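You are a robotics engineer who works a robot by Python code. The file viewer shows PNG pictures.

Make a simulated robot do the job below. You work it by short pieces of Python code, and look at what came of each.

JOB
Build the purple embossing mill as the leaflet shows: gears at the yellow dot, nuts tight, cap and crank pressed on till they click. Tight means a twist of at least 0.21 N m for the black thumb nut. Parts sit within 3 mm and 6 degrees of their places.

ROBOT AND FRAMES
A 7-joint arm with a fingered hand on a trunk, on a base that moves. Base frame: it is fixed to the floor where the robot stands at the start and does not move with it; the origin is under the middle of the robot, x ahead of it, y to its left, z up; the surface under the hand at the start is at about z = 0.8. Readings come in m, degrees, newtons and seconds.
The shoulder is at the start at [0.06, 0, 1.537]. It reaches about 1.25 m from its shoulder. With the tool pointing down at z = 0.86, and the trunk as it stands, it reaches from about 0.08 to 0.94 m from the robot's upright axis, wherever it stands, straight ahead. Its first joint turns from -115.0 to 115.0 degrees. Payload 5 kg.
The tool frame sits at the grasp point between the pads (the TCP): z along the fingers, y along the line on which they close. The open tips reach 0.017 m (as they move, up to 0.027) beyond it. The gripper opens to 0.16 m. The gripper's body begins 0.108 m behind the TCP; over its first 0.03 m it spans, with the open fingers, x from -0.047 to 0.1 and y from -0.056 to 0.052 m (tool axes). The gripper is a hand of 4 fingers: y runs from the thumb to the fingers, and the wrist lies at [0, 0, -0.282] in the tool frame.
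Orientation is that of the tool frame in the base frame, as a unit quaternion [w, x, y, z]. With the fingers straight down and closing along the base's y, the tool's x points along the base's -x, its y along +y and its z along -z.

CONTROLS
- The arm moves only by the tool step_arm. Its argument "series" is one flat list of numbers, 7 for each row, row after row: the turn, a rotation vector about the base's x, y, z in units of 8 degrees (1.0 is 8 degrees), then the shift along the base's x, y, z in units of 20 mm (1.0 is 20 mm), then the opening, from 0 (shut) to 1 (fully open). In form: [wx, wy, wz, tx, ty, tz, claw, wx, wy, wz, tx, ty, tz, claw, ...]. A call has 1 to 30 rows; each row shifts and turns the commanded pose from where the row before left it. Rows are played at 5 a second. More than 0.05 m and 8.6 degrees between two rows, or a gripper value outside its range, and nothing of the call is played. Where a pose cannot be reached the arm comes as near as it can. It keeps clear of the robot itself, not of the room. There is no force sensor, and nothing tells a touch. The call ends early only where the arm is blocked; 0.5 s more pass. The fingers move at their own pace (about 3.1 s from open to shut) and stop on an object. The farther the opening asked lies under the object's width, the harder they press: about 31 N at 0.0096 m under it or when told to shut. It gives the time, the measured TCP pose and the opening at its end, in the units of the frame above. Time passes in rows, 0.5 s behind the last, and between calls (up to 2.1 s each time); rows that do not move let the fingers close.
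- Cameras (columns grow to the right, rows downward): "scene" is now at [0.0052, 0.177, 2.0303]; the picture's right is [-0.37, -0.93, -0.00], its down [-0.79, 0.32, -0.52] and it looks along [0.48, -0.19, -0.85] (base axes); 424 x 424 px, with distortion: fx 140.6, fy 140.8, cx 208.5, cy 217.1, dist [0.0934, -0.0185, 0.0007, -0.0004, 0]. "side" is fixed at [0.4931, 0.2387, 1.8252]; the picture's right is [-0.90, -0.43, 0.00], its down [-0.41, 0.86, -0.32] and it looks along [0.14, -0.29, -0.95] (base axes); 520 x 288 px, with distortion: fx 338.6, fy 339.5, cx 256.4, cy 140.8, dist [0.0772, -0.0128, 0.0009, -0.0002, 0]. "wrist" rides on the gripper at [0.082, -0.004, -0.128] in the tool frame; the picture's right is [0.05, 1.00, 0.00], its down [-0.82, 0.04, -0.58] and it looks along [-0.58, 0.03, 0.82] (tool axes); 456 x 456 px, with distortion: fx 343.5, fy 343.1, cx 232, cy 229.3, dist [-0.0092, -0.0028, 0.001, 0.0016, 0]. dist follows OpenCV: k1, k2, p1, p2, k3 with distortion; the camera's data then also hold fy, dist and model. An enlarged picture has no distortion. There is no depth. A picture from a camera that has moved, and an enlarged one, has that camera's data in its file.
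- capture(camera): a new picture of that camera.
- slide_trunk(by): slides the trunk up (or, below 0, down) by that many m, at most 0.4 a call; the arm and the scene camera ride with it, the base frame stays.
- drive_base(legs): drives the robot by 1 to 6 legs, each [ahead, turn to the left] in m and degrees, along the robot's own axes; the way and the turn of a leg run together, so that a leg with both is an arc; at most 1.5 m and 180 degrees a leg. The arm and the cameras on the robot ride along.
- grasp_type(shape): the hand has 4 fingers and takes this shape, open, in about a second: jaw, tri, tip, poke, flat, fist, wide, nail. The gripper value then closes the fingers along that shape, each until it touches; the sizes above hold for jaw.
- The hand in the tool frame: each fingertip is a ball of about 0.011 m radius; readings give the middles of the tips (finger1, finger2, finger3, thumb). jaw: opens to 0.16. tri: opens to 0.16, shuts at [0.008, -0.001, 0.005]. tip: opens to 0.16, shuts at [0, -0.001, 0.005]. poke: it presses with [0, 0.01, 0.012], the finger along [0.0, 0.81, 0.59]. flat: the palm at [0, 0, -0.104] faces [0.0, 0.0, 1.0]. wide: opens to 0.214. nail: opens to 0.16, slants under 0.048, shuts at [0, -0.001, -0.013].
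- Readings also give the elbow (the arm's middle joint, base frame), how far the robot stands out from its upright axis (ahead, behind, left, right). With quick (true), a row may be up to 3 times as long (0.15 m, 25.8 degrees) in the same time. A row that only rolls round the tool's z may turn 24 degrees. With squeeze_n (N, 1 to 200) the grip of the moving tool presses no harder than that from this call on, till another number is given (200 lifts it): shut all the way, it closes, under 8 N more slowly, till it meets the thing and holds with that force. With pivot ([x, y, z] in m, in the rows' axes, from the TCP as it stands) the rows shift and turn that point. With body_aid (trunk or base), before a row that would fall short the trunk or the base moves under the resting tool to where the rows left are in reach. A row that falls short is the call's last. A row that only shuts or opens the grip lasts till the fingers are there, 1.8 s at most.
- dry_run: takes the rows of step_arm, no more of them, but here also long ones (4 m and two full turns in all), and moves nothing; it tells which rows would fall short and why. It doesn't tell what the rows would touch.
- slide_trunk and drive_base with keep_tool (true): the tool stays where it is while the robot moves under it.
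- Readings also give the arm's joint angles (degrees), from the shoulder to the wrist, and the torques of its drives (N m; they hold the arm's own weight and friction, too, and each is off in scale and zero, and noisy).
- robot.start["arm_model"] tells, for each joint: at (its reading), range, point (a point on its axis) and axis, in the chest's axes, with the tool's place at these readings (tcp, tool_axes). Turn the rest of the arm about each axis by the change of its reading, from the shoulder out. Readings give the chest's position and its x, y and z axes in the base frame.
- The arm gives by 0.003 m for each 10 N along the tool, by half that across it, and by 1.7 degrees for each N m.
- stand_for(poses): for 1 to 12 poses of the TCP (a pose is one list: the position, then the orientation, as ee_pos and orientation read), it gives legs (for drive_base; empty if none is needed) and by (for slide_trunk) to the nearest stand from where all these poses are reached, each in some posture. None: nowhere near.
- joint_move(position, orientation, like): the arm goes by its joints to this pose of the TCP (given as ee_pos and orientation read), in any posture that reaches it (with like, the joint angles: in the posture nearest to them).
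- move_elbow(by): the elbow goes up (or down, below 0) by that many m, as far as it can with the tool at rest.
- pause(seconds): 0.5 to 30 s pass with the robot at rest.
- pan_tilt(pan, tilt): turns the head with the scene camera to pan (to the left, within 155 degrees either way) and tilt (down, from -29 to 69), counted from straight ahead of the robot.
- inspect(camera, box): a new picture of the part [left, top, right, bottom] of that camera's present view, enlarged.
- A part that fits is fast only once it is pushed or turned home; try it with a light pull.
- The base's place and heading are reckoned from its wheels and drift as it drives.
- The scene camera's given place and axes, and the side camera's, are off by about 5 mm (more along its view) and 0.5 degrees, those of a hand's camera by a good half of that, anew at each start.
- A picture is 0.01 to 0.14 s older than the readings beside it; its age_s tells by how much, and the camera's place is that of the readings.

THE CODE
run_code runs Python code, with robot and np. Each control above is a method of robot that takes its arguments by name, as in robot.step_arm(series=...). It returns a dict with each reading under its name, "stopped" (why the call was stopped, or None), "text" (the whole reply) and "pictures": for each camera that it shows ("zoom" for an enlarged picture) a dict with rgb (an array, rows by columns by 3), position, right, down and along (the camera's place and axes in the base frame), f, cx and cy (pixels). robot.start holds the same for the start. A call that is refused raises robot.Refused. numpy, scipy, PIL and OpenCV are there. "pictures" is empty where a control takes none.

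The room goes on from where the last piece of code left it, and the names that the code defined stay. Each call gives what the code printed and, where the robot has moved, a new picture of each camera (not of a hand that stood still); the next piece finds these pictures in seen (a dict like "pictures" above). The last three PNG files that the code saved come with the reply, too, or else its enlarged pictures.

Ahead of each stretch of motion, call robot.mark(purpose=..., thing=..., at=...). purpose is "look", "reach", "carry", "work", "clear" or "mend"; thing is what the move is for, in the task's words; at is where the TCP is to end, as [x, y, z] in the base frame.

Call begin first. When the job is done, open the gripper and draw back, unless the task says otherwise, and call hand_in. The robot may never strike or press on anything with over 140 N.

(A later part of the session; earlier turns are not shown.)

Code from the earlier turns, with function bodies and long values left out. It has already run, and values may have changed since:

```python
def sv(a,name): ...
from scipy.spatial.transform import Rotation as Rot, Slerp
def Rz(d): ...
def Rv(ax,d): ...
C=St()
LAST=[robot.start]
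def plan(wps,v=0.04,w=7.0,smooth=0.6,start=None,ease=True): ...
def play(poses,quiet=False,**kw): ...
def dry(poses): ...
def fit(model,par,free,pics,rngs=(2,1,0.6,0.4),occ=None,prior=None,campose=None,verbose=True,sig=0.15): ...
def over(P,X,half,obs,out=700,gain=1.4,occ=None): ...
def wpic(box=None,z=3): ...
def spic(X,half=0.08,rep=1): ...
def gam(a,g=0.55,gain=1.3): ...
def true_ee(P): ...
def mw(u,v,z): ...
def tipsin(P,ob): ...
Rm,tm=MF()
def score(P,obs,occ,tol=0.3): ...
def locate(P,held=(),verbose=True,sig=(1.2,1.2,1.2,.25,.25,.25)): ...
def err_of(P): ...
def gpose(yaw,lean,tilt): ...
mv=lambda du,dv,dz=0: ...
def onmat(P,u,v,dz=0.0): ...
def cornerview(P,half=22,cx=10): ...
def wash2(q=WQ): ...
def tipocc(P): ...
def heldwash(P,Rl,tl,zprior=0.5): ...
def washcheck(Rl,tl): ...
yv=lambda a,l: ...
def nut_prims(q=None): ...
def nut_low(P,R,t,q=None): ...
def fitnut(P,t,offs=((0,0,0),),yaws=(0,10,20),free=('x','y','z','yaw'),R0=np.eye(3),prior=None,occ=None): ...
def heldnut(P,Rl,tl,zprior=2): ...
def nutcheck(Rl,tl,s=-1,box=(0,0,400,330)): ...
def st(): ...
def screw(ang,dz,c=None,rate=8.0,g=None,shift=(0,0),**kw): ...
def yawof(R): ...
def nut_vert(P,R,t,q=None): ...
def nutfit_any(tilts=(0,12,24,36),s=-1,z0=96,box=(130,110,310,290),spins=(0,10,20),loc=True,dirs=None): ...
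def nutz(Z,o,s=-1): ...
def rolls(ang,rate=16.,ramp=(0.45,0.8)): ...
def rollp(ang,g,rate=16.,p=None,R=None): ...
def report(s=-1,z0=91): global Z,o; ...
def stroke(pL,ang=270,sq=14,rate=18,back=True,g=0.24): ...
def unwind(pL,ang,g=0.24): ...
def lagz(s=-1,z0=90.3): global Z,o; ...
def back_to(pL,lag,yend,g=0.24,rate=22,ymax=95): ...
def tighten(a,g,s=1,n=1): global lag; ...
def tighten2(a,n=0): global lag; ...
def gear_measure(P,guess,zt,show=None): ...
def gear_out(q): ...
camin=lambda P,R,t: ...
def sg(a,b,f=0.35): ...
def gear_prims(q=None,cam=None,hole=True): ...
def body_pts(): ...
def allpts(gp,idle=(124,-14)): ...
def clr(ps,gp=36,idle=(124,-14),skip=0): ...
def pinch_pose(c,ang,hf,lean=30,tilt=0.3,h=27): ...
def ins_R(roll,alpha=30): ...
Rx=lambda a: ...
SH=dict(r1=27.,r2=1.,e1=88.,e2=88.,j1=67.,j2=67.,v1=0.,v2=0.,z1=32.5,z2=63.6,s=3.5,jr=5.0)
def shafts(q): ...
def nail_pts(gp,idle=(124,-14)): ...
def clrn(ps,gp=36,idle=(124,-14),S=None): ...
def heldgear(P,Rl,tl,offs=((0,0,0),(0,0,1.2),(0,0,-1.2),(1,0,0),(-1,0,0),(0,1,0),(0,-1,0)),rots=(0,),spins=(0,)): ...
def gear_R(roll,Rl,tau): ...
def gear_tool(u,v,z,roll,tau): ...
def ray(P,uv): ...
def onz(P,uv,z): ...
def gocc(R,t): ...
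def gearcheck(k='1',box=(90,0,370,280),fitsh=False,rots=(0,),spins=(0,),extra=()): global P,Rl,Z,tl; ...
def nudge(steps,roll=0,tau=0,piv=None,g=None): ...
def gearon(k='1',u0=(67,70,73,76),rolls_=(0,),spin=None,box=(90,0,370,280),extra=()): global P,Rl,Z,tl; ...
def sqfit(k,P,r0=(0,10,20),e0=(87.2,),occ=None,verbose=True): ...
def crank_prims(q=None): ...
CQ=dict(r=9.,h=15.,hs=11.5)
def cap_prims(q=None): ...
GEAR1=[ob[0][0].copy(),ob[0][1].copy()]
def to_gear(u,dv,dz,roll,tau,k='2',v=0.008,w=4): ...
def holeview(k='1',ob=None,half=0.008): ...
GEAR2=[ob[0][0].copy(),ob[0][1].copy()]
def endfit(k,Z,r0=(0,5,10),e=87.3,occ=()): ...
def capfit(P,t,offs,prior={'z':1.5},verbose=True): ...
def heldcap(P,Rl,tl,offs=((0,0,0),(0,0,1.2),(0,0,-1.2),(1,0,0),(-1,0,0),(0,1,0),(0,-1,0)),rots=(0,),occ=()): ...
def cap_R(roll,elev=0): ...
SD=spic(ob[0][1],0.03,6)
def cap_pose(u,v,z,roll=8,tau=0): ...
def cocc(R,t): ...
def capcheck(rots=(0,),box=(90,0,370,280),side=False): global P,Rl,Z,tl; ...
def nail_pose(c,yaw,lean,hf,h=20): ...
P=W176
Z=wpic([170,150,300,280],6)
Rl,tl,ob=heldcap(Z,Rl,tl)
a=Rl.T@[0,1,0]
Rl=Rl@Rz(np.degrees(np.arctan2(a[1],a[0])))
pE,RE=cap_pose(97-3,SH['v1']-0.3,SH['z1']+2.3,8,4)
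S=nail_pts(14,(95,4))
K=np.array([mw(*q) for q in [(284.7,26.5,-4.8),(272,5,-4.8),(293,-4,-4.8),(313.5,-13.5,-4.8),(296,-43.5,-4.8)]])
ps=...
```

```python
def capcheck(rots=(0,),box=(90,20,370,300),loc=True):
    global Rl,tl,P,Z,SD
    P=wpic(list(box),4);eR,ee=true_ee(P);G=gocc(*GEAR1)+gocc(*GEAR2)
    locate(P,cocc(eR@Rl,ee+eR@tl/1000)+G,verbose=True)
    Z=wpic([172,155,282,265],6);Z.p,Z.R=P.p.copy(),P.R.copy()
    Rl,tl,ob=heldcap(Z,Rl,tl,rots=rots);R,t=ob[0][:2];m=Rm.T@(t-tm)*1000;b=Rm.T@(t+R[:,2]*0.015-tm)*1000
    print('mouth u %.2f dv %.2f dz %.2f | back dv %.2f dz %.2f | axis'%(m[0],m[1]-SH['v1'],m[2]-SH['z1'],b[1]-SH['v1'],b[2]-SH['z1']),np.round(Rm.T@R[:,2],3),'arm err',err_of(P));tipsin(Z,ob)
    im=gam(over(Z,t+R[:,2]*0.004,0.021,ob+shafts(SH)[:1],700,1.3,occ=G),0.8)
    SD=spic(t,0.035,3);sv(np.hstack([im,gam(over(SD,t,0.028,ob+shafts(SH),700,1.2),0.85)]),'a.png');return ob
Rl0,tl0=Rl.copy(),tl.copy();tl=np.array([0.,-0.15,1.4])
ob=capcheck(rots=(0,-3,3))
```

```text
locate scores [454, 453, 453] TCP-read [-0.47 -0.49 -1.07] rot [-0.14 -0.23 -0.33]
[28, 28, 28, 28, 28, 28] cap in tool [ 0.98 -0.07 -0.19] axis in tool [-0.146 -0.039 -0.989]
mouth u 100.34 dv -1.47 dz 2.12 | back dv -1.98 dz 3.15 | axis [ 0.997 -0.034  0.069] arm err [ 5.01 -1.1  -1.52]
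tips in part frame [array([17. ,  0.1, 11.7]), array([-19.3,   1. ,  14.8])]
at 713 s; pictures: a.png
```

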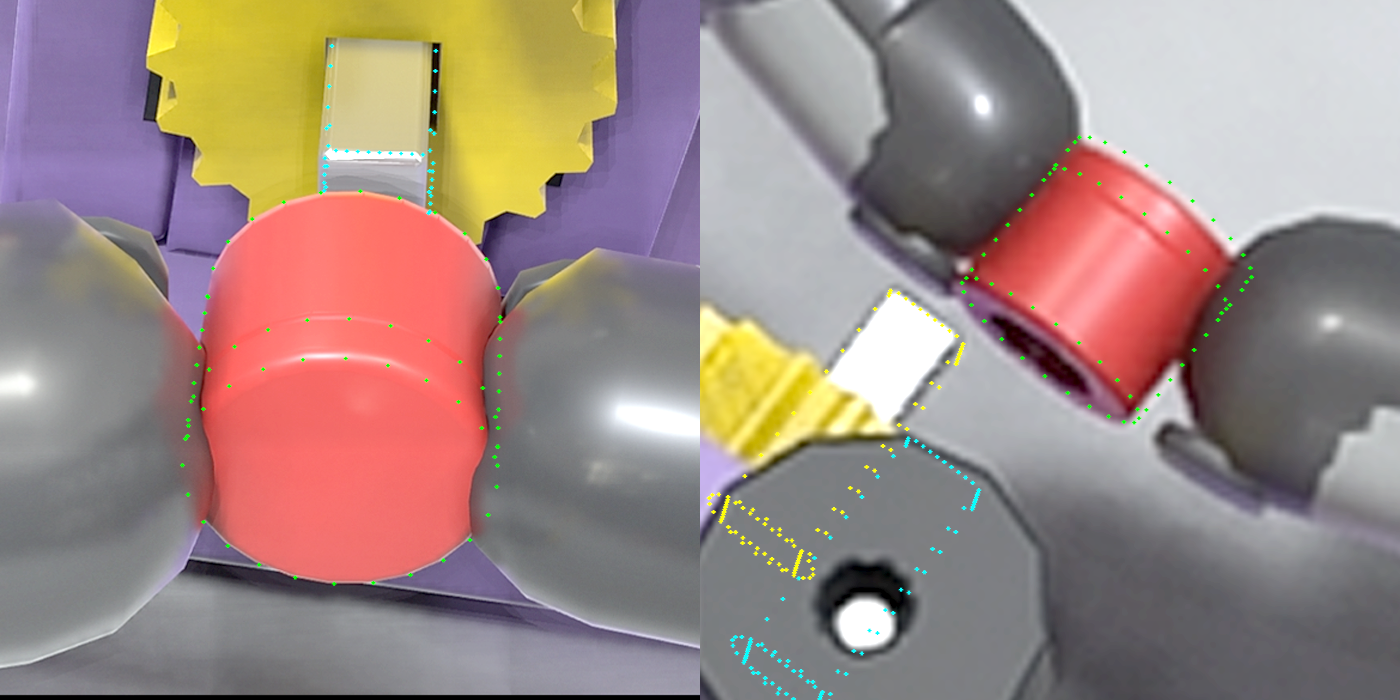

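```python
def side_align(half=0.035,rep=4):
    S=spic(mw(90,0,45),half,rep)
    m=lambda q:[(Rm@Rx(SH['r2']),mw(q['u'],q['v'],SH['z2']),[('box',(-4,0,0),(4,3.5,3.5))])]
    occ=[(Rm,tm,[('scyl',(50,-22,100),2,15,8)])]
    q=fit(m,dict(u=87.3,v=SH['v2']),['u','v'],[S],rngs=(1,0.6,0.4),verbose=False)
    d=mv(q['u']-87.3,q['v']-SH['v2']);print('side offset',round(q['u']-87.3,2),round(q['v']-SH['v2'],2));S.p=S.p-d;return S
def capjoint(Z,S,R,t,occ=()):
    m=lambda q:[(R@Rot.from_rotvec([q['rx'],q['ry'],0],degrees=True).as_matrix(),mw(q['u'],q['v'],q['z']),cap_prims(dict(CQ,r=q['r'])))]
    c=Rm.T@(t-tm)*1000;q=dict(u=c[0],v=c[1],z=c[2],rx=0,ry=0,r=CQ['r'])
    q=fit(m,q,list(q),[Z,S],rngs=(1.2,0.7,0.5,0.4),occ=tipocc(Z)+list(occ),prior={'r':0.1,'rx':4,'ry':4})
    o=m(q);print('dv %.2f dz %.2f axis'%(q['v']-SH['v1'],q['z']-SH['z1']),np.round(Rm.T@o[0][0][:,2],3));return o
S=side_align();o=capjoint(Z,S,*ob[0][:2]);tipsin(Z,o)
sv(np.hstack([gam(over(Z,o[0][1]+o[0][0][:,2]*0.004,0.018,o,700,1.3),0.8),gam(over(S,o[0][1],0.02,o+shafts(SH)[1:],700,1.2),0.85)]),'a.png')
```

```text
side offset -0.19 0.91
u=100.17(0.07) v=-1.78(0.06) z=33.93(0.09) rx=-0.76(0.35) ry=-1.04(0.53) r=8.99(0.04)
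  wrist n=34 med=0.04mm | side n=39 med=0.24mm
dv -1.38 dz 1.83 axis [ 0.995 -0.054  0.079]
tips in part frame [array([17.2,  0.2, 11.6]), array([-19. ,   1.1,  15.3])]
at 713 s; pictures: a.png
```

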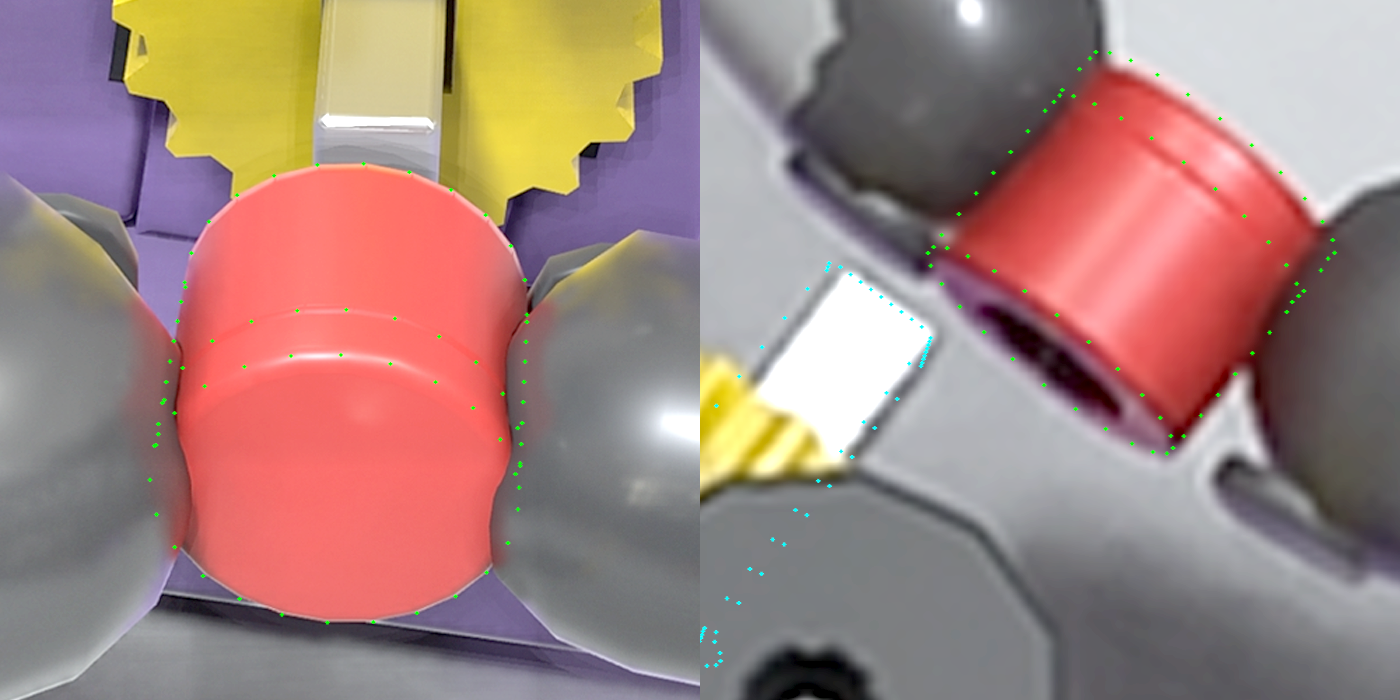

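```python
def mov(steps,rot=(0,0,0),piv=None,g=None,**kw):
    p0,R0=C.p.copy(),C.R.copy();c=p0+R0@tl/1000 if piv is None else piv;ps=[];n=len(steps)
    for i,s in enumerate(steps):
        Q=Rot.from_rotvec(Rm@np.array(rot,float)*min(1,(i+1)/max(1,n-1)),degrees=True).as_matrix();ps.append((c+Q@(p0-c)+mv(*s),Q@R0,C.g if g is None else g))
    return play(ps,quiet=True,**kw)
eR,ee=true_ee(Z);Rl=eR.T@o[0][0];tl=eR.T@(o[0][1]-ee)*1000;print(tl)
mov([(-3,0.5,-0.5),(-6.5,1.0,-1.0),(-9,1.4,-1.3),(-10,1.4,-1.3)],rot=(0,1.3,2.4));st();print(LAST[0]['fingertips'])
ob=capcheck()
```

```text
[ 0.72967465 -0.01002353  0.04417224]
t 713.8 cmd [85.3  0.8 33.5] err [ 3.3 -1.  -1.8] rot [-0.2  0.3 -0.2] gap 12.4 tau [1.03, -41.91, 12.1, -2.95, 1.3, 1.66, 0.03] None
[[0.0301, 0.1076, -0.0021], [-0.0007, 0.0165, -0.0124], [-0.029, 0.1074, -0.0017], [-0.0001, -0.0199, -0.0142]]
locate scores [392, 391, 390] TCP-read [ 0.22 -0.71 -0.61] rot [-0.09 -0.19 -0.19]
[29, 29, 29, 29, 29, 29] cap in tool [ 0.93 -0.08 -0.1 ] axis in tool [-0.145 -0.039 -0.989]
mouth u 89.25 dv 0.37 dz -0.19 | back dv 0.45 dz 0.57 | axis [0.999 0.005 0.051] arm err [ 3.99 -0.66 -2.46]
tips in part frame [array([17.1,  0.2, 11.7]), array([-19.3,   1. ,  14.9])]
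at 714 s; pictures: scene, wrist, side, a.png
```

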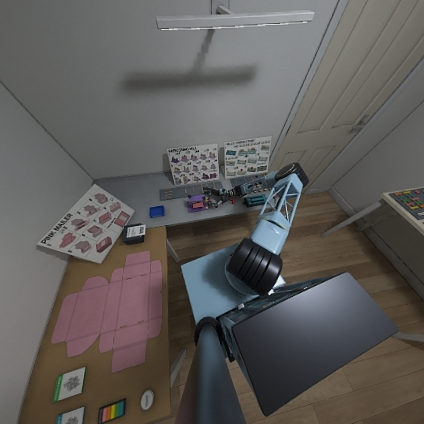

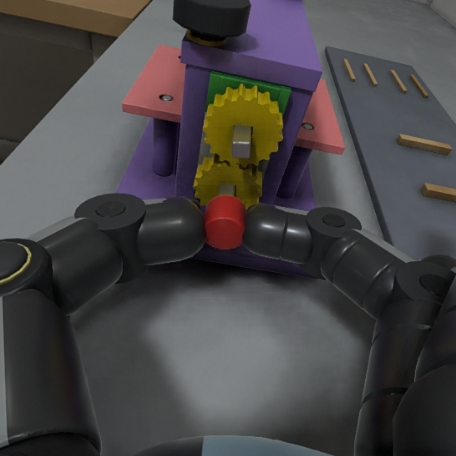

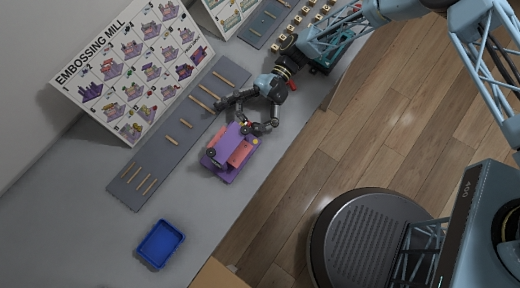

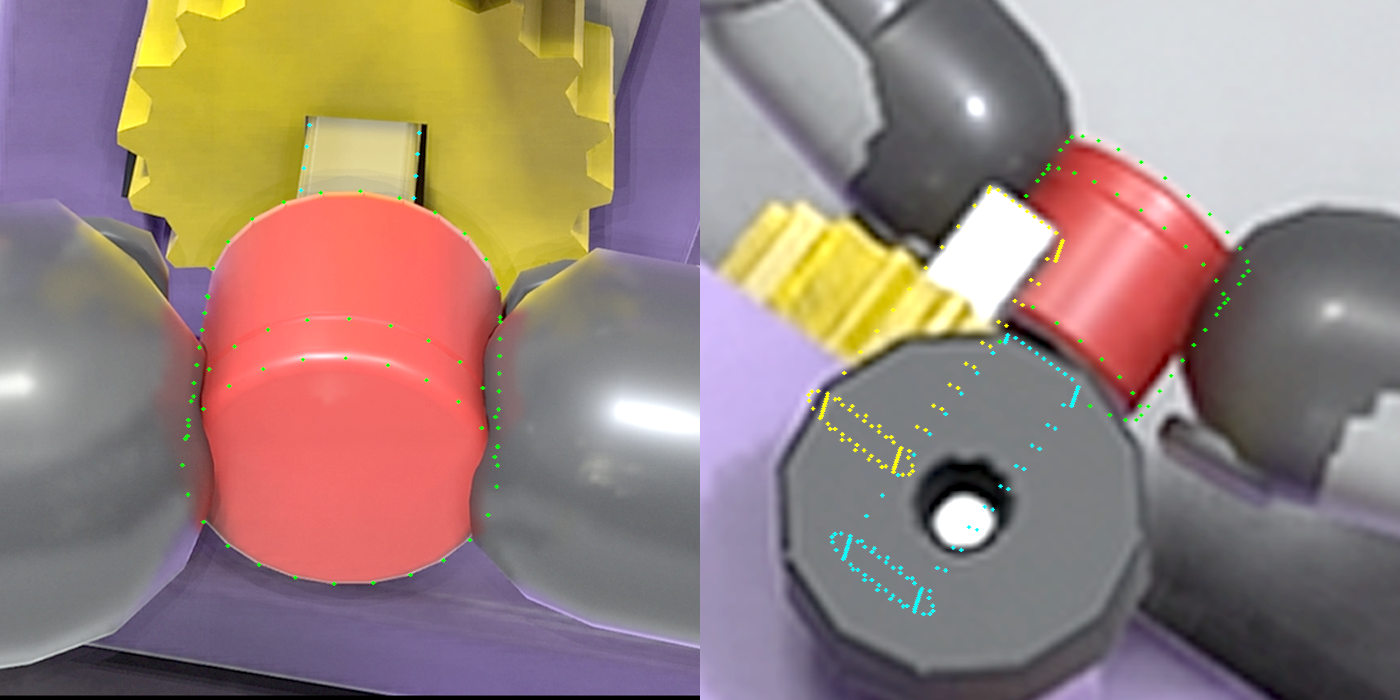

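```python
mov([(-1.2,-0.3,0.45),(-2.6,-0.3,0.5),(-3.8,-0.3,0.55)]);st();print(LAST[0]['fingertips'])
ob=capcheck()
```

```text
t 714.7 cmd [81.5  0.5 34. ] err [ 2.6 -0.  -1.3] rot [-0.2  0.3 -0.2] gap 12.4 tau [1.17, -42.84, 12.56, -2.59, 1.38, 1.73, 0.16] None
[[0.0301, 0.1076, -0.0021], [-0.0007, 0.0165, -0.0124], [-0.029, 0.1074, -0.0017], [-0.0001, -0.0199, -0.0142]]
locate scores [388, 387, 387] TCP-read [-0.49 -1.22 -1.07] rot [-0.09 -0.23 -0.2 ]
[28, 28, 28, 28, 28, 28] cap in tool [ 0.57 -0.23 -0.24] axis in tool [-0.106 -0.024 -0.994]
mouth u 85.60 dv 0.31 dz 0.11 | back dv 0.53 dz 1.48 | axis [0.996 0.015 0.092] arm err [ 3.93 -0.33 -2.37]
tips in part frame [array([17. ,  0. , 11.8]), array([-19.3,   0.8,  14.4])]
at 715 s; pictures: scene, wrist, side, a.png
```

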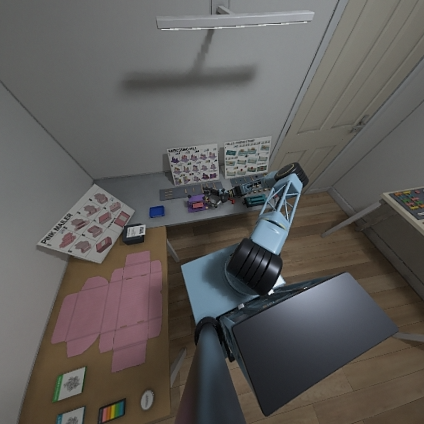

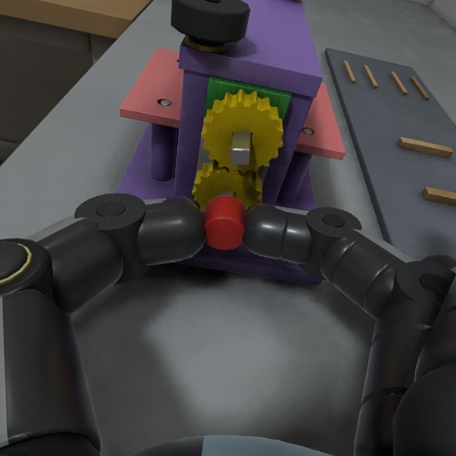

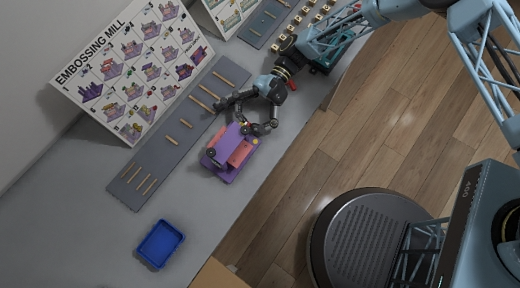

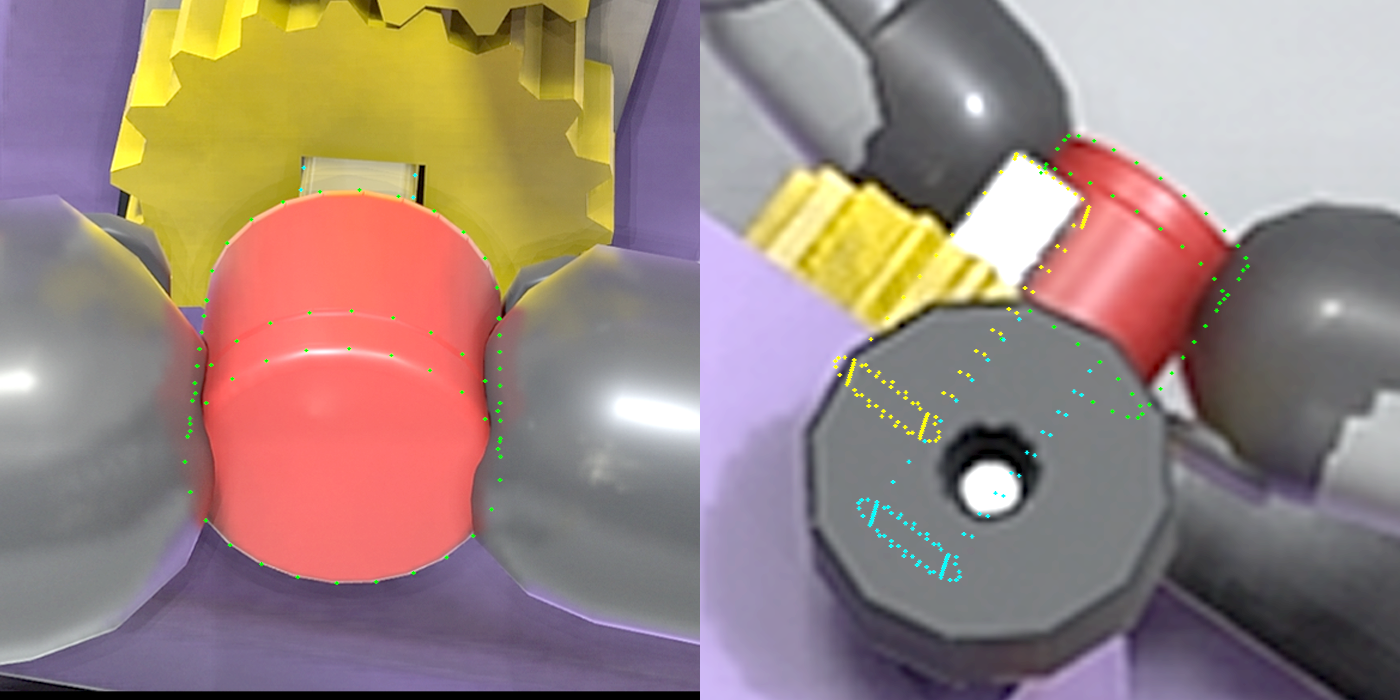

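```python
mov([(-1.2,-0.15,-0.6),(-2.6,-0.3,-1.1),(-4,-0.3,-1.2),(-5.2,-0.3,-1.2)]);st();print(LAST[0]['fingertips'])
ob=capcheck()
```

```text
t 715.7 cmd [76.3  0.2 32.8] err [ 2.6  0.3 -1.3] rot [-0.2  0.3 -0.2] gap 12.4 tau [0.27, -42.54, 12.33, -3.88, 1.32, 1.56, 0.14] None
[[0.0301, 0.1076, -0.0021], [-0.0007, 0.0165, -0.0124], [-0.029, 0.1074, -0.0017], [-0.0001, -0.0199, -0.0142]]
locate scores [374, 374, 374] TCP-read [-0.46 -1.41 -0.6 ] rot [-0.15 -0.21 -0.28]
[30, 30, 30, 30, 30, 30] cap in tool [ 1.24 -0.19 -0.42] axis in tool [-0.167 -0.031 -0.985]
mouth u 80.56 dv 0.33 dz 0.06 | back dv 0.57 dz 0.50 | axis [0.999 0.016 0.029] arm err [ 4.04  0.04 -1.9 ]
tips in part frame [array([17.1,  0.1, 11.6]), array([-19.3,   1. ,  14.4])]
at 716 s; pictures: scene, wrist, side, a.png
```

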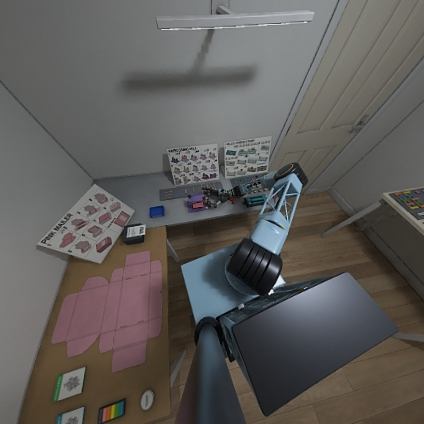

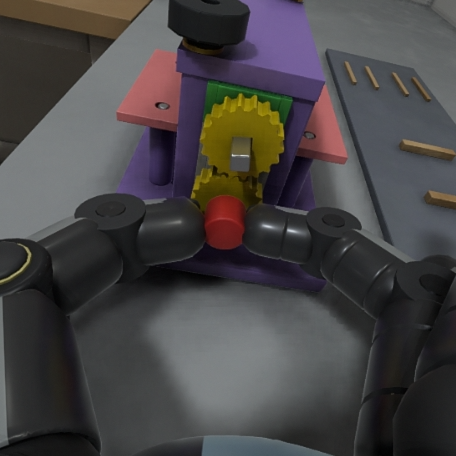

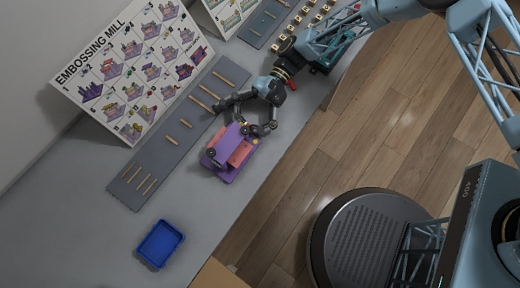

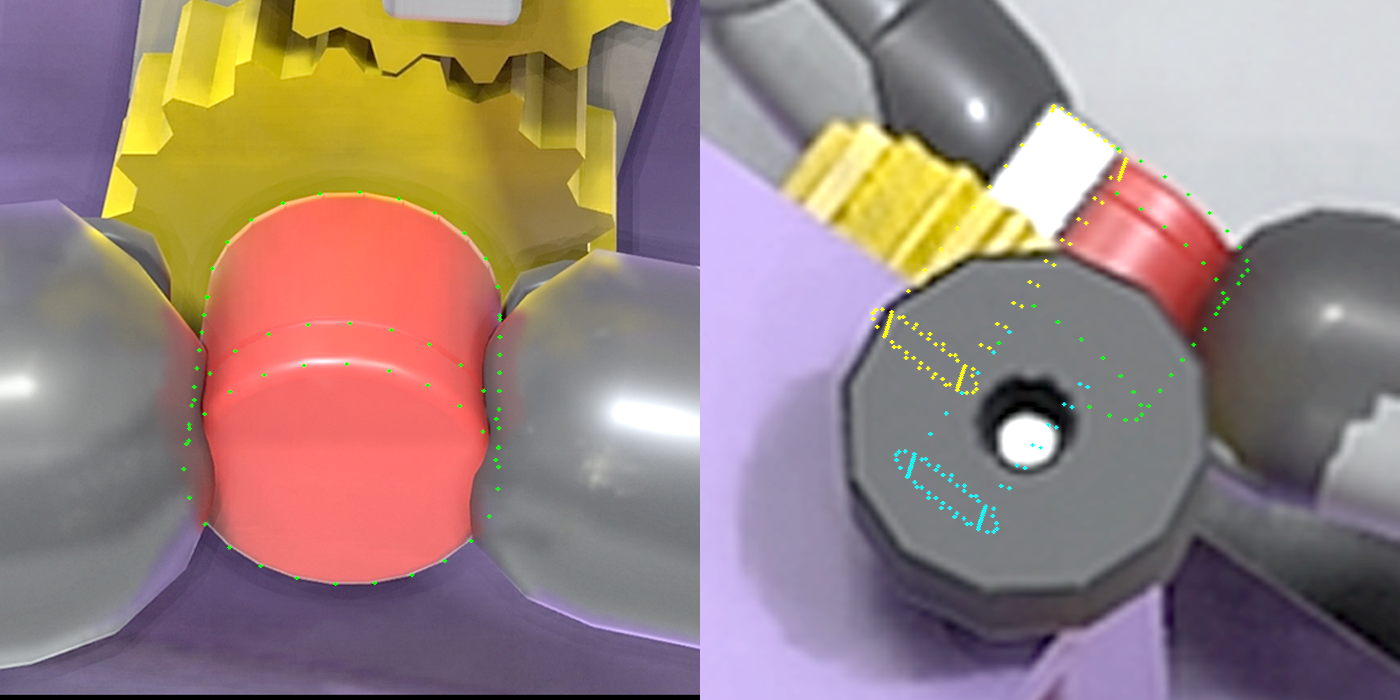

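```python
robot.mark(purpose='work',thing='red cap (press it on till it clicks)',at=[float(x) for x in C.p+mv(-5,0,0)])
mov([(-1.2,-0.15,-0.2),(-2.4,-0.25,-0.3),(-3.6,-0.3,-0.3)]);st();print(LAST[0]['fingertips'])
ob=capcheck()
```

```text
t 716.6 cmd [72.7 -0.1 32.5] err [ 2.   0.2 -2.2] rot [-0.2  0.4 -0.3] gap 12.4 tau [0.52, -42.46, 12.48, -2.92, 1.31, 1.94, 0.08] None
[[0.0301, 0.1076, -0.0021], [-0.0007, 0.0165, -0.0124], [-0.029, 0.1074, -0.0017], [-0.0001, -0.0199, -0.0142]]
locate scores [364, 363, 314] TCP-read [-0.32 -1.69  0.13] rot [-0.16 -0.22 -0.33]
[29, 29, 29, 29, 29, 29] cap in tool [ 1.4  -0.06 -0.85] axis in tool [-0.194 -0.041 -0.98 ]
mouth u 76.98 dv 0.31 dz -0.14 | back dv 0.45 dz -0.13 | axis [1.    0.01  0.001] arm err [ 3.68  0.21 -2.07]
tips in part frame [array([17. ,  0.2, 11.1]), array([-19.3,   1.2,  14.2])]
at 717 s; pictures: scene, wrist, side, a.png
```

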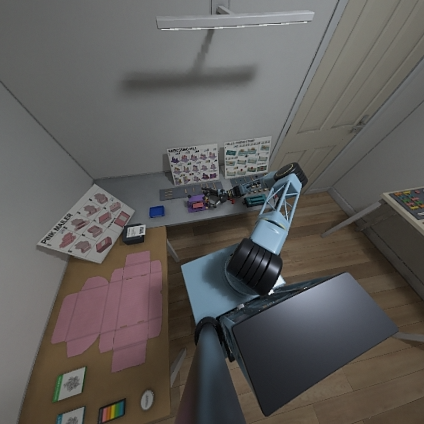

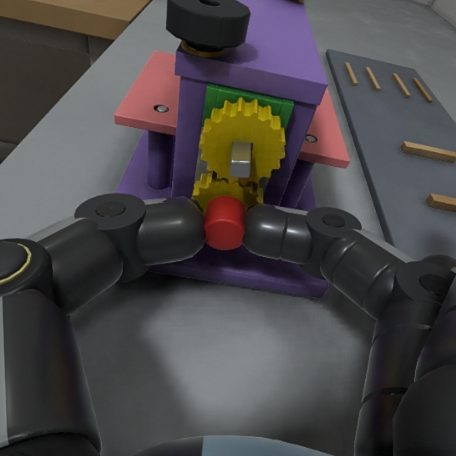

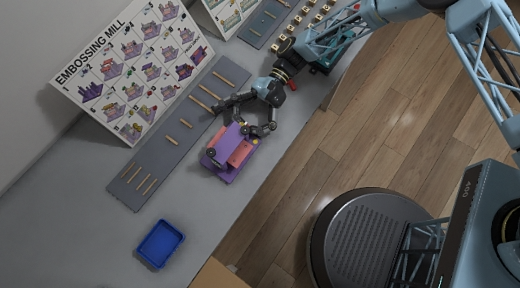

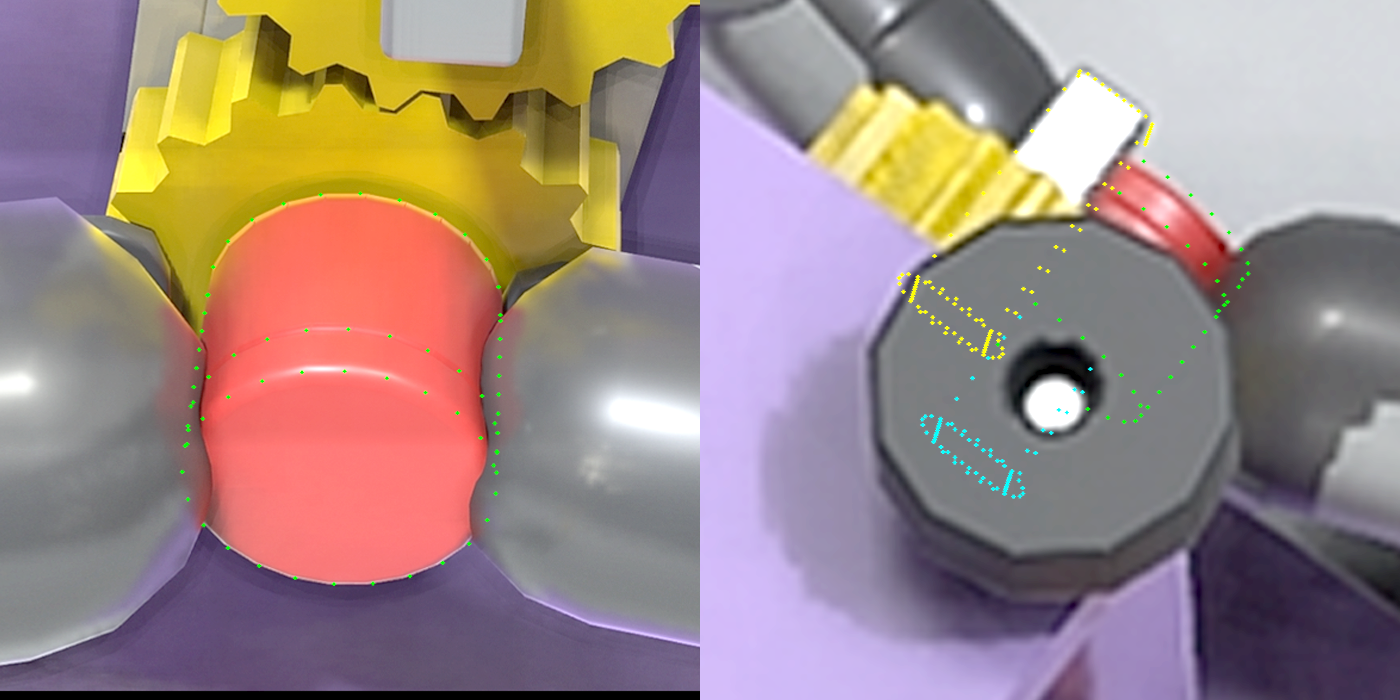

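```python
mov([(-1.2,0,0),(-2.5,0,0)]);st();print(LAST[0]['fingertips'])
ob=capcheck()
```

```text
t 717.5 cmd [70.2 -0.1 32.5] err [ 3.4  0.9 -2.3] rot [-0.2  0.4 -0.3] gap 12.1 tau [-2.21, -40.14, 13.55, -1.36, 1.35, 1.79, 0.08] None
[[0.0296, 0.1039, 0.0006], [0.0008, 0.0162, -0.0134], [-0.0298, 0.1041, 0.0001], [-0.0001, -0.0199, -0.0142]]
locate scores [373, 372, 324] TCP-read [-0.65 -1.79  0.33] rot [-0.13 -0.19 -0.3 ]
[30, 30, 28, 28, 28, 28] cap in tool [ 1.47 -0.12 -1.57] axis in tool [-0.205 -0.04  -0.978]
mouth u 76.81 dv 0.58 dz 0.15 | back dv 0.72 dz 0.03 | axis [ 1.     0.009 -0.008] arm err [ 5.31  0.54 -1.97]
tips in part frame [array([16.8,  1.7, 11. ]), array([-19.3,   1.1,  13.5])]
at 718 s; pictures: scene, wrist, side, a.png
```

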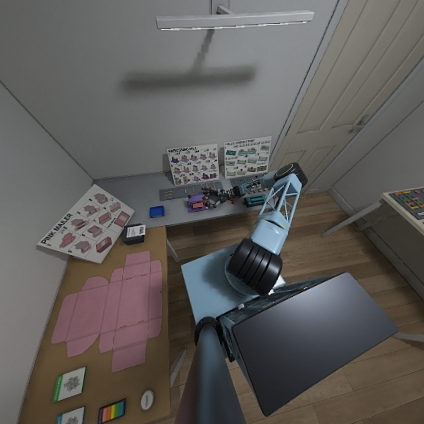

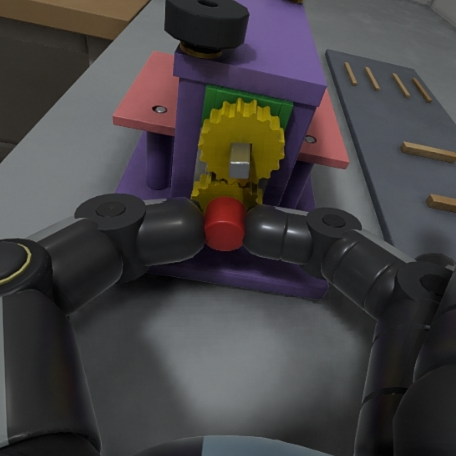

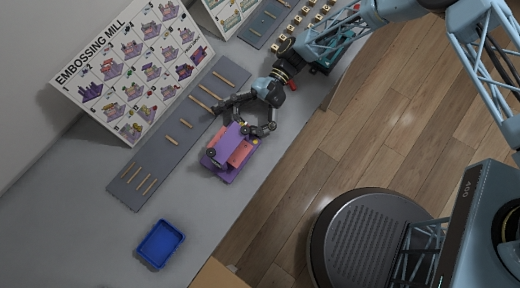

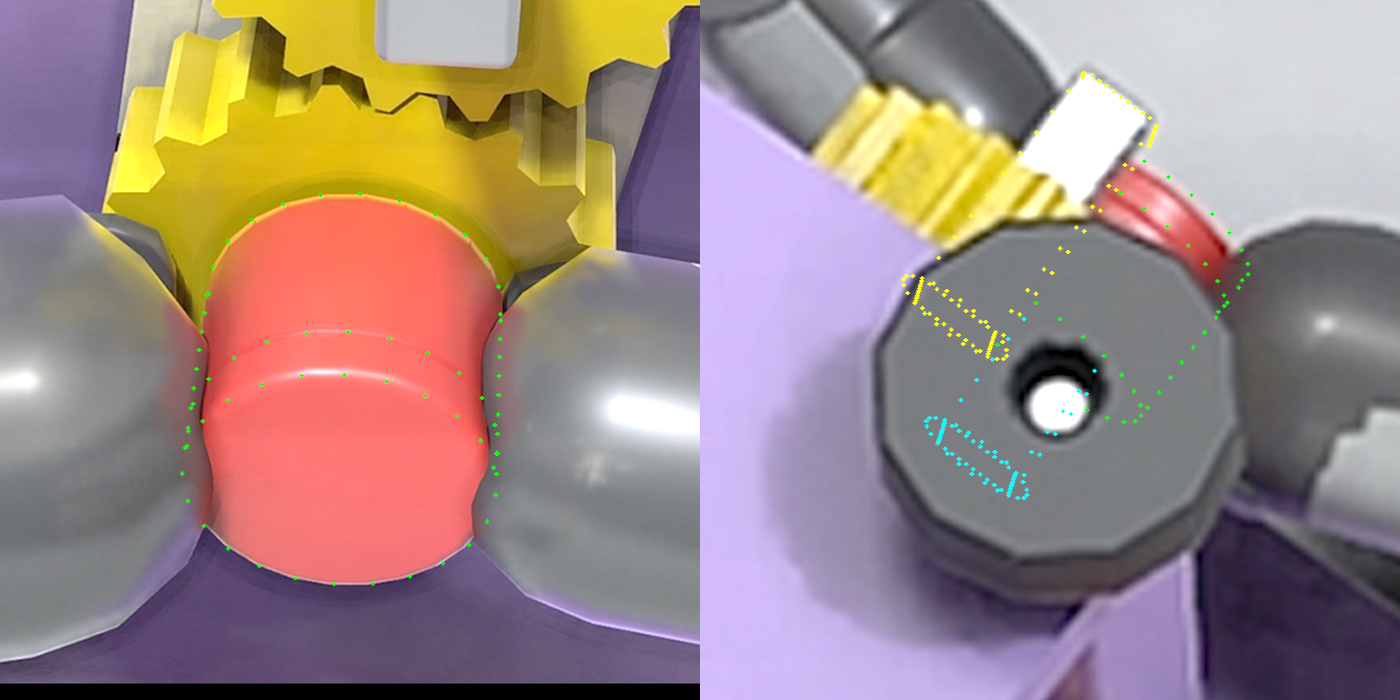

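```python
u_press=Rm.T@(ob[0][1]-tm)*1000;Zp=Z
mov([(2,0,0.1),(3.6,0,0.2),(4.8,0,0.3)]);st();print(LAST[0]['fingertips'])
ob=capcheck()
```

```text
t 718.7 cmd [75.  -0.1 32.8] err [ 2.2  1.2 -2.4] rot [-0.2  0.4 -0.3] gap 11.9 tau [0.36, -41.98, 12.34, -2.35, 1.04, 1.71, 0.1] None
[[0.0303, 0.1029, 0.0], [-0.0006, 0.016, -0.0117], [-0.0298, 0.1036, 0.0008], [-0.0001, -0.0199, -0.0142]]
locate scores [366, 366, 316] TCP-read [-1.63 -0.87 -0.07] rot [-0.08 -0.23 -0.28]
[29, 29, 29, 29, 29, 29] cap in tool [ 1.5   0.08 -0.77] axis in tool [-0.186 -0.017 -0.982]
mouth u 78.87 dv -0.05 dz -0.15 | back dv 0.42 dz 0.04 | axis [0.999 0.032 0.013] arm err [ 3.37 -0.27 -2.47]
tips in part frame [array([16.1, -0.1, 10.8]), array([-19.7,   1. ,  13.8])]
at 719 s; pictures: scene, wrist, side, a.png
```

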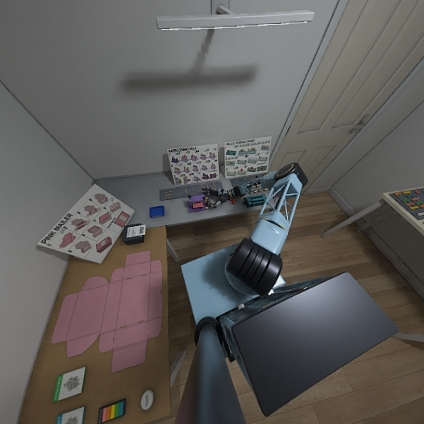

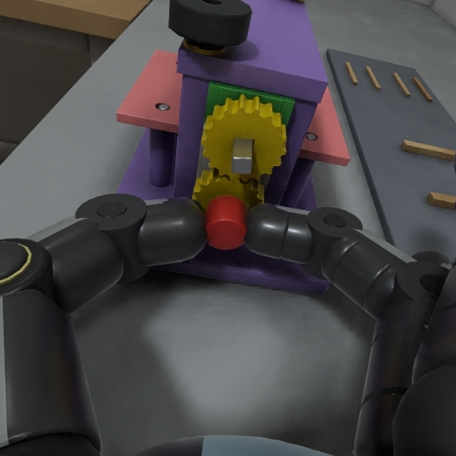

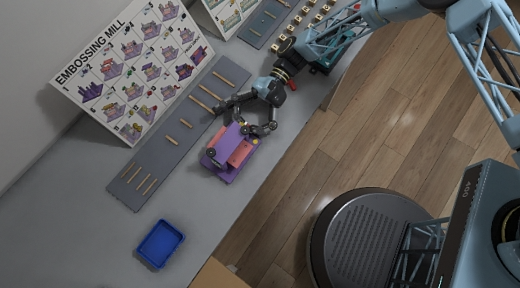

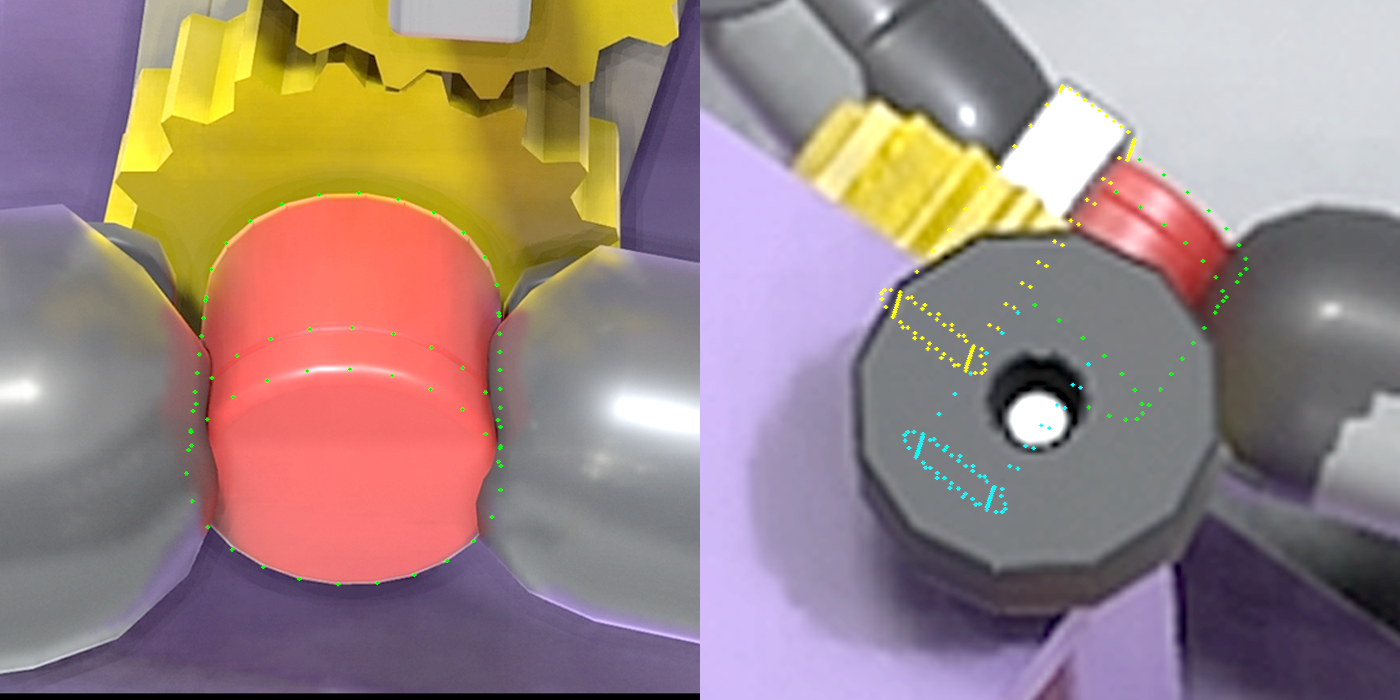

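```python
robot.mark(purpose='work',thing='red cap (press it home with the fingertips till it clicks)',at=[float(x) for x in C.p+mv(10,0,0.8)])
p0=C.p.copy();R0=C.R.copy()
ps=[(p0+mv(0.05,0,0),R0,0.17),(p0+mv(0.1,0,0),R0,0.17),(p0+mv(4,0,0.2),R0,0.17),(p0+mv(12,0,0.6),R0,0.17),(p0+mv(19,0,1.0),R0,0.16),(p0+mv(21.5,0,1.2),R0,0.1),(p0+mv(22,0,1.2),R0,0.0),(p0+mv(21.5,0,1.2),R0,0),(p0+mv(20.5,0,1.2),R0,0),(p0+mv(19,0,1.1),R0,0)]
play(ps,quiet=True,squeeze_n=20);st();print(LAST[0]['fingertips'])
def capon(u0=77,box=(90,20,370,300),zb=(165,120,295,250)):
    global P,Z,SD
    P=wpic(list(box),4);G=gocc(*GEAR1)+gocc(*GEAR2);R=cap_R(0)
    locate(P,cocc(R,mw(u0,SH['v1'],SH['z1']))+G,verbose=True)
    Z=wpic(list(zb),6);Z.p,Z.R=P.p.copy(),P.R.copy();res=[]
    m=lambda q:[(R,mw(q['u'],q['v'],q['z']),cap_prims())]
    for d in(-1.5,0,1.5):
        q=fit(m,dict(u=u0+d,v=SH['v1']+0.3,z=SH['z1']),['u','v','z'],[Z],rngs=(1.2,0.7,0.4,0.3),occ=tipocc(Z),prior={'z':0.02},verbose=False);res.append((score(Z,m(q),tipocc(Z)),q))
    res.sort(key=lambda a:-a[0]);q=res[0][1];o=m(q);print('cap',[(round(s),round(x['u'],2),round(x['v'],2)) for s,x in res],'arm err',err_of(P));tipsin(Z,o)
    SD=spic(mw(88,0,32),0.035,3);sv(np.hstack([gam(over(Z,mw(86,0,34),0.024,o,700,1.3,occ=tipocc(Z)),0.8),gam(over(SD,mw(88,0,32),0.028,o+shafts(SH)[1:],700,1.2),0.85)]),'a.png');return o
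o=capon(78.5)
```

```text
t 723.2 cmd [94.  -0.1 33.9] err [ 2.3  0.4 -0.6] rot [-0.2  0.4 -0.3] gap -7.4 tau [1.3, -43.22, 12.27, -3.37, 1.24, 1.66, 0.0] None
[[0.0293, 0.1091, -0.0019], [-0.0002, 0.0057, -0.0125], [-0.0303, 0.1098, -0.0028], [-0.0005, -0.0109, -0.0153]]
locate scores [409, 409, 360] TCP-read [-0.69 -2.24 -1.27] rot [ 0.   -0.15 -0.28]
cap [(42, np.float64(79.05), np.float64(-0.19)), (42, np.float64(79.05), np.float64(-0.19)), (42, np.float64(79.16), np.float64(-0.18))] arm err [ 4.68  0.12 -1.87]
tips in part frame [array([ 6.2,  3. , 31.7]), array([-10.1,   1. ,  35.3])]
at 723 s; pictures: scene, wrist, side, a.png
```

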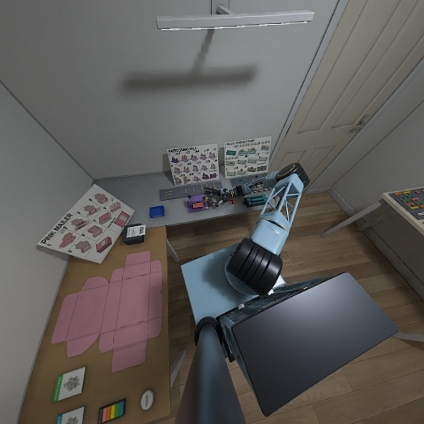

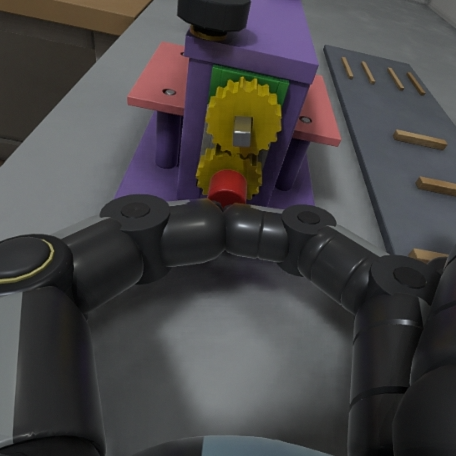

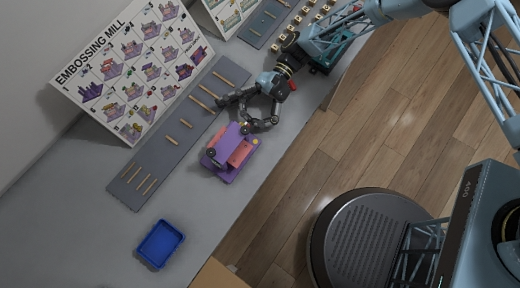

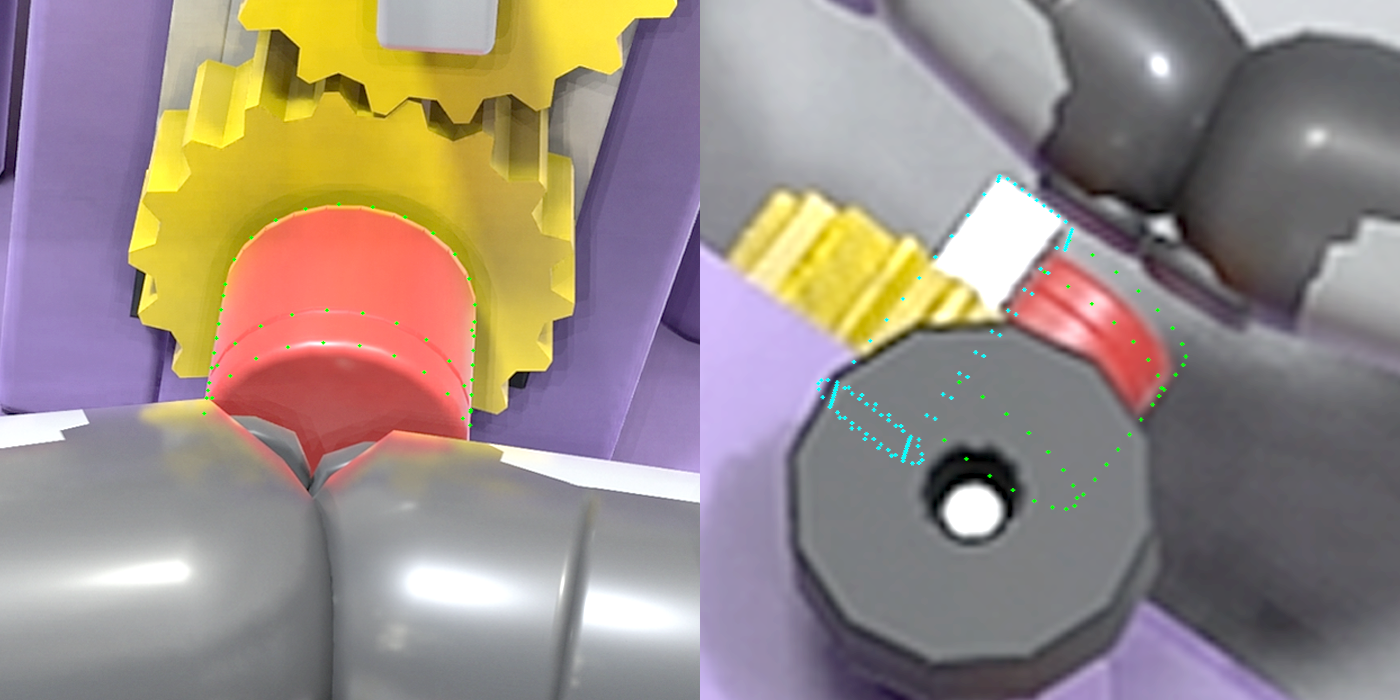

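```python
tl=np.zeros(3)
mov([(-3,0.8,-0.4),(-6,1.2,-0.6),(-8.5,1.2,-0.6),(-10.5,1.2,-0.6),(-12,1.2,-0.6)]);st();print(LAST[0]['fingertips'])
o=capon(76.5)
```

```text
t 724.6 cmd [82.   1.1 33.3] err [ 6.9 -0.4 -1.4] rot [-0.2  0.4 -0.3] gap -7.4 tau [-4.36, -39.2, 13.75, 0.01, 1.09, 2.06, 0.11] None
[[0.0296, 0.0947, 0.004], [-0.0002, 0.0057, -0.0125], [-0.0304, 0.1024, 0.0027], [-0.0005, -0.0109, -0.0153]]
locate scores [389, 389, 388] TCP-read [-0.31 -1.14  0.43] rot [-0.06 -0.21 -0.3 ]
cap [(26, np.float64(76.34), np.float64(-0.34)), (26, np.float64(76.37), np.float64(-0.33)), (26, np.float64(76.37), np.float64(-0.33))] arm err [ 8.06 -0.55 -0.97]
tips in part frame [array([ 6.9,  3.3, 25.8]), array([-9.5,  1.3, 29.4])]
at 725 s; pictures: scene, wrist, side, a.png
```

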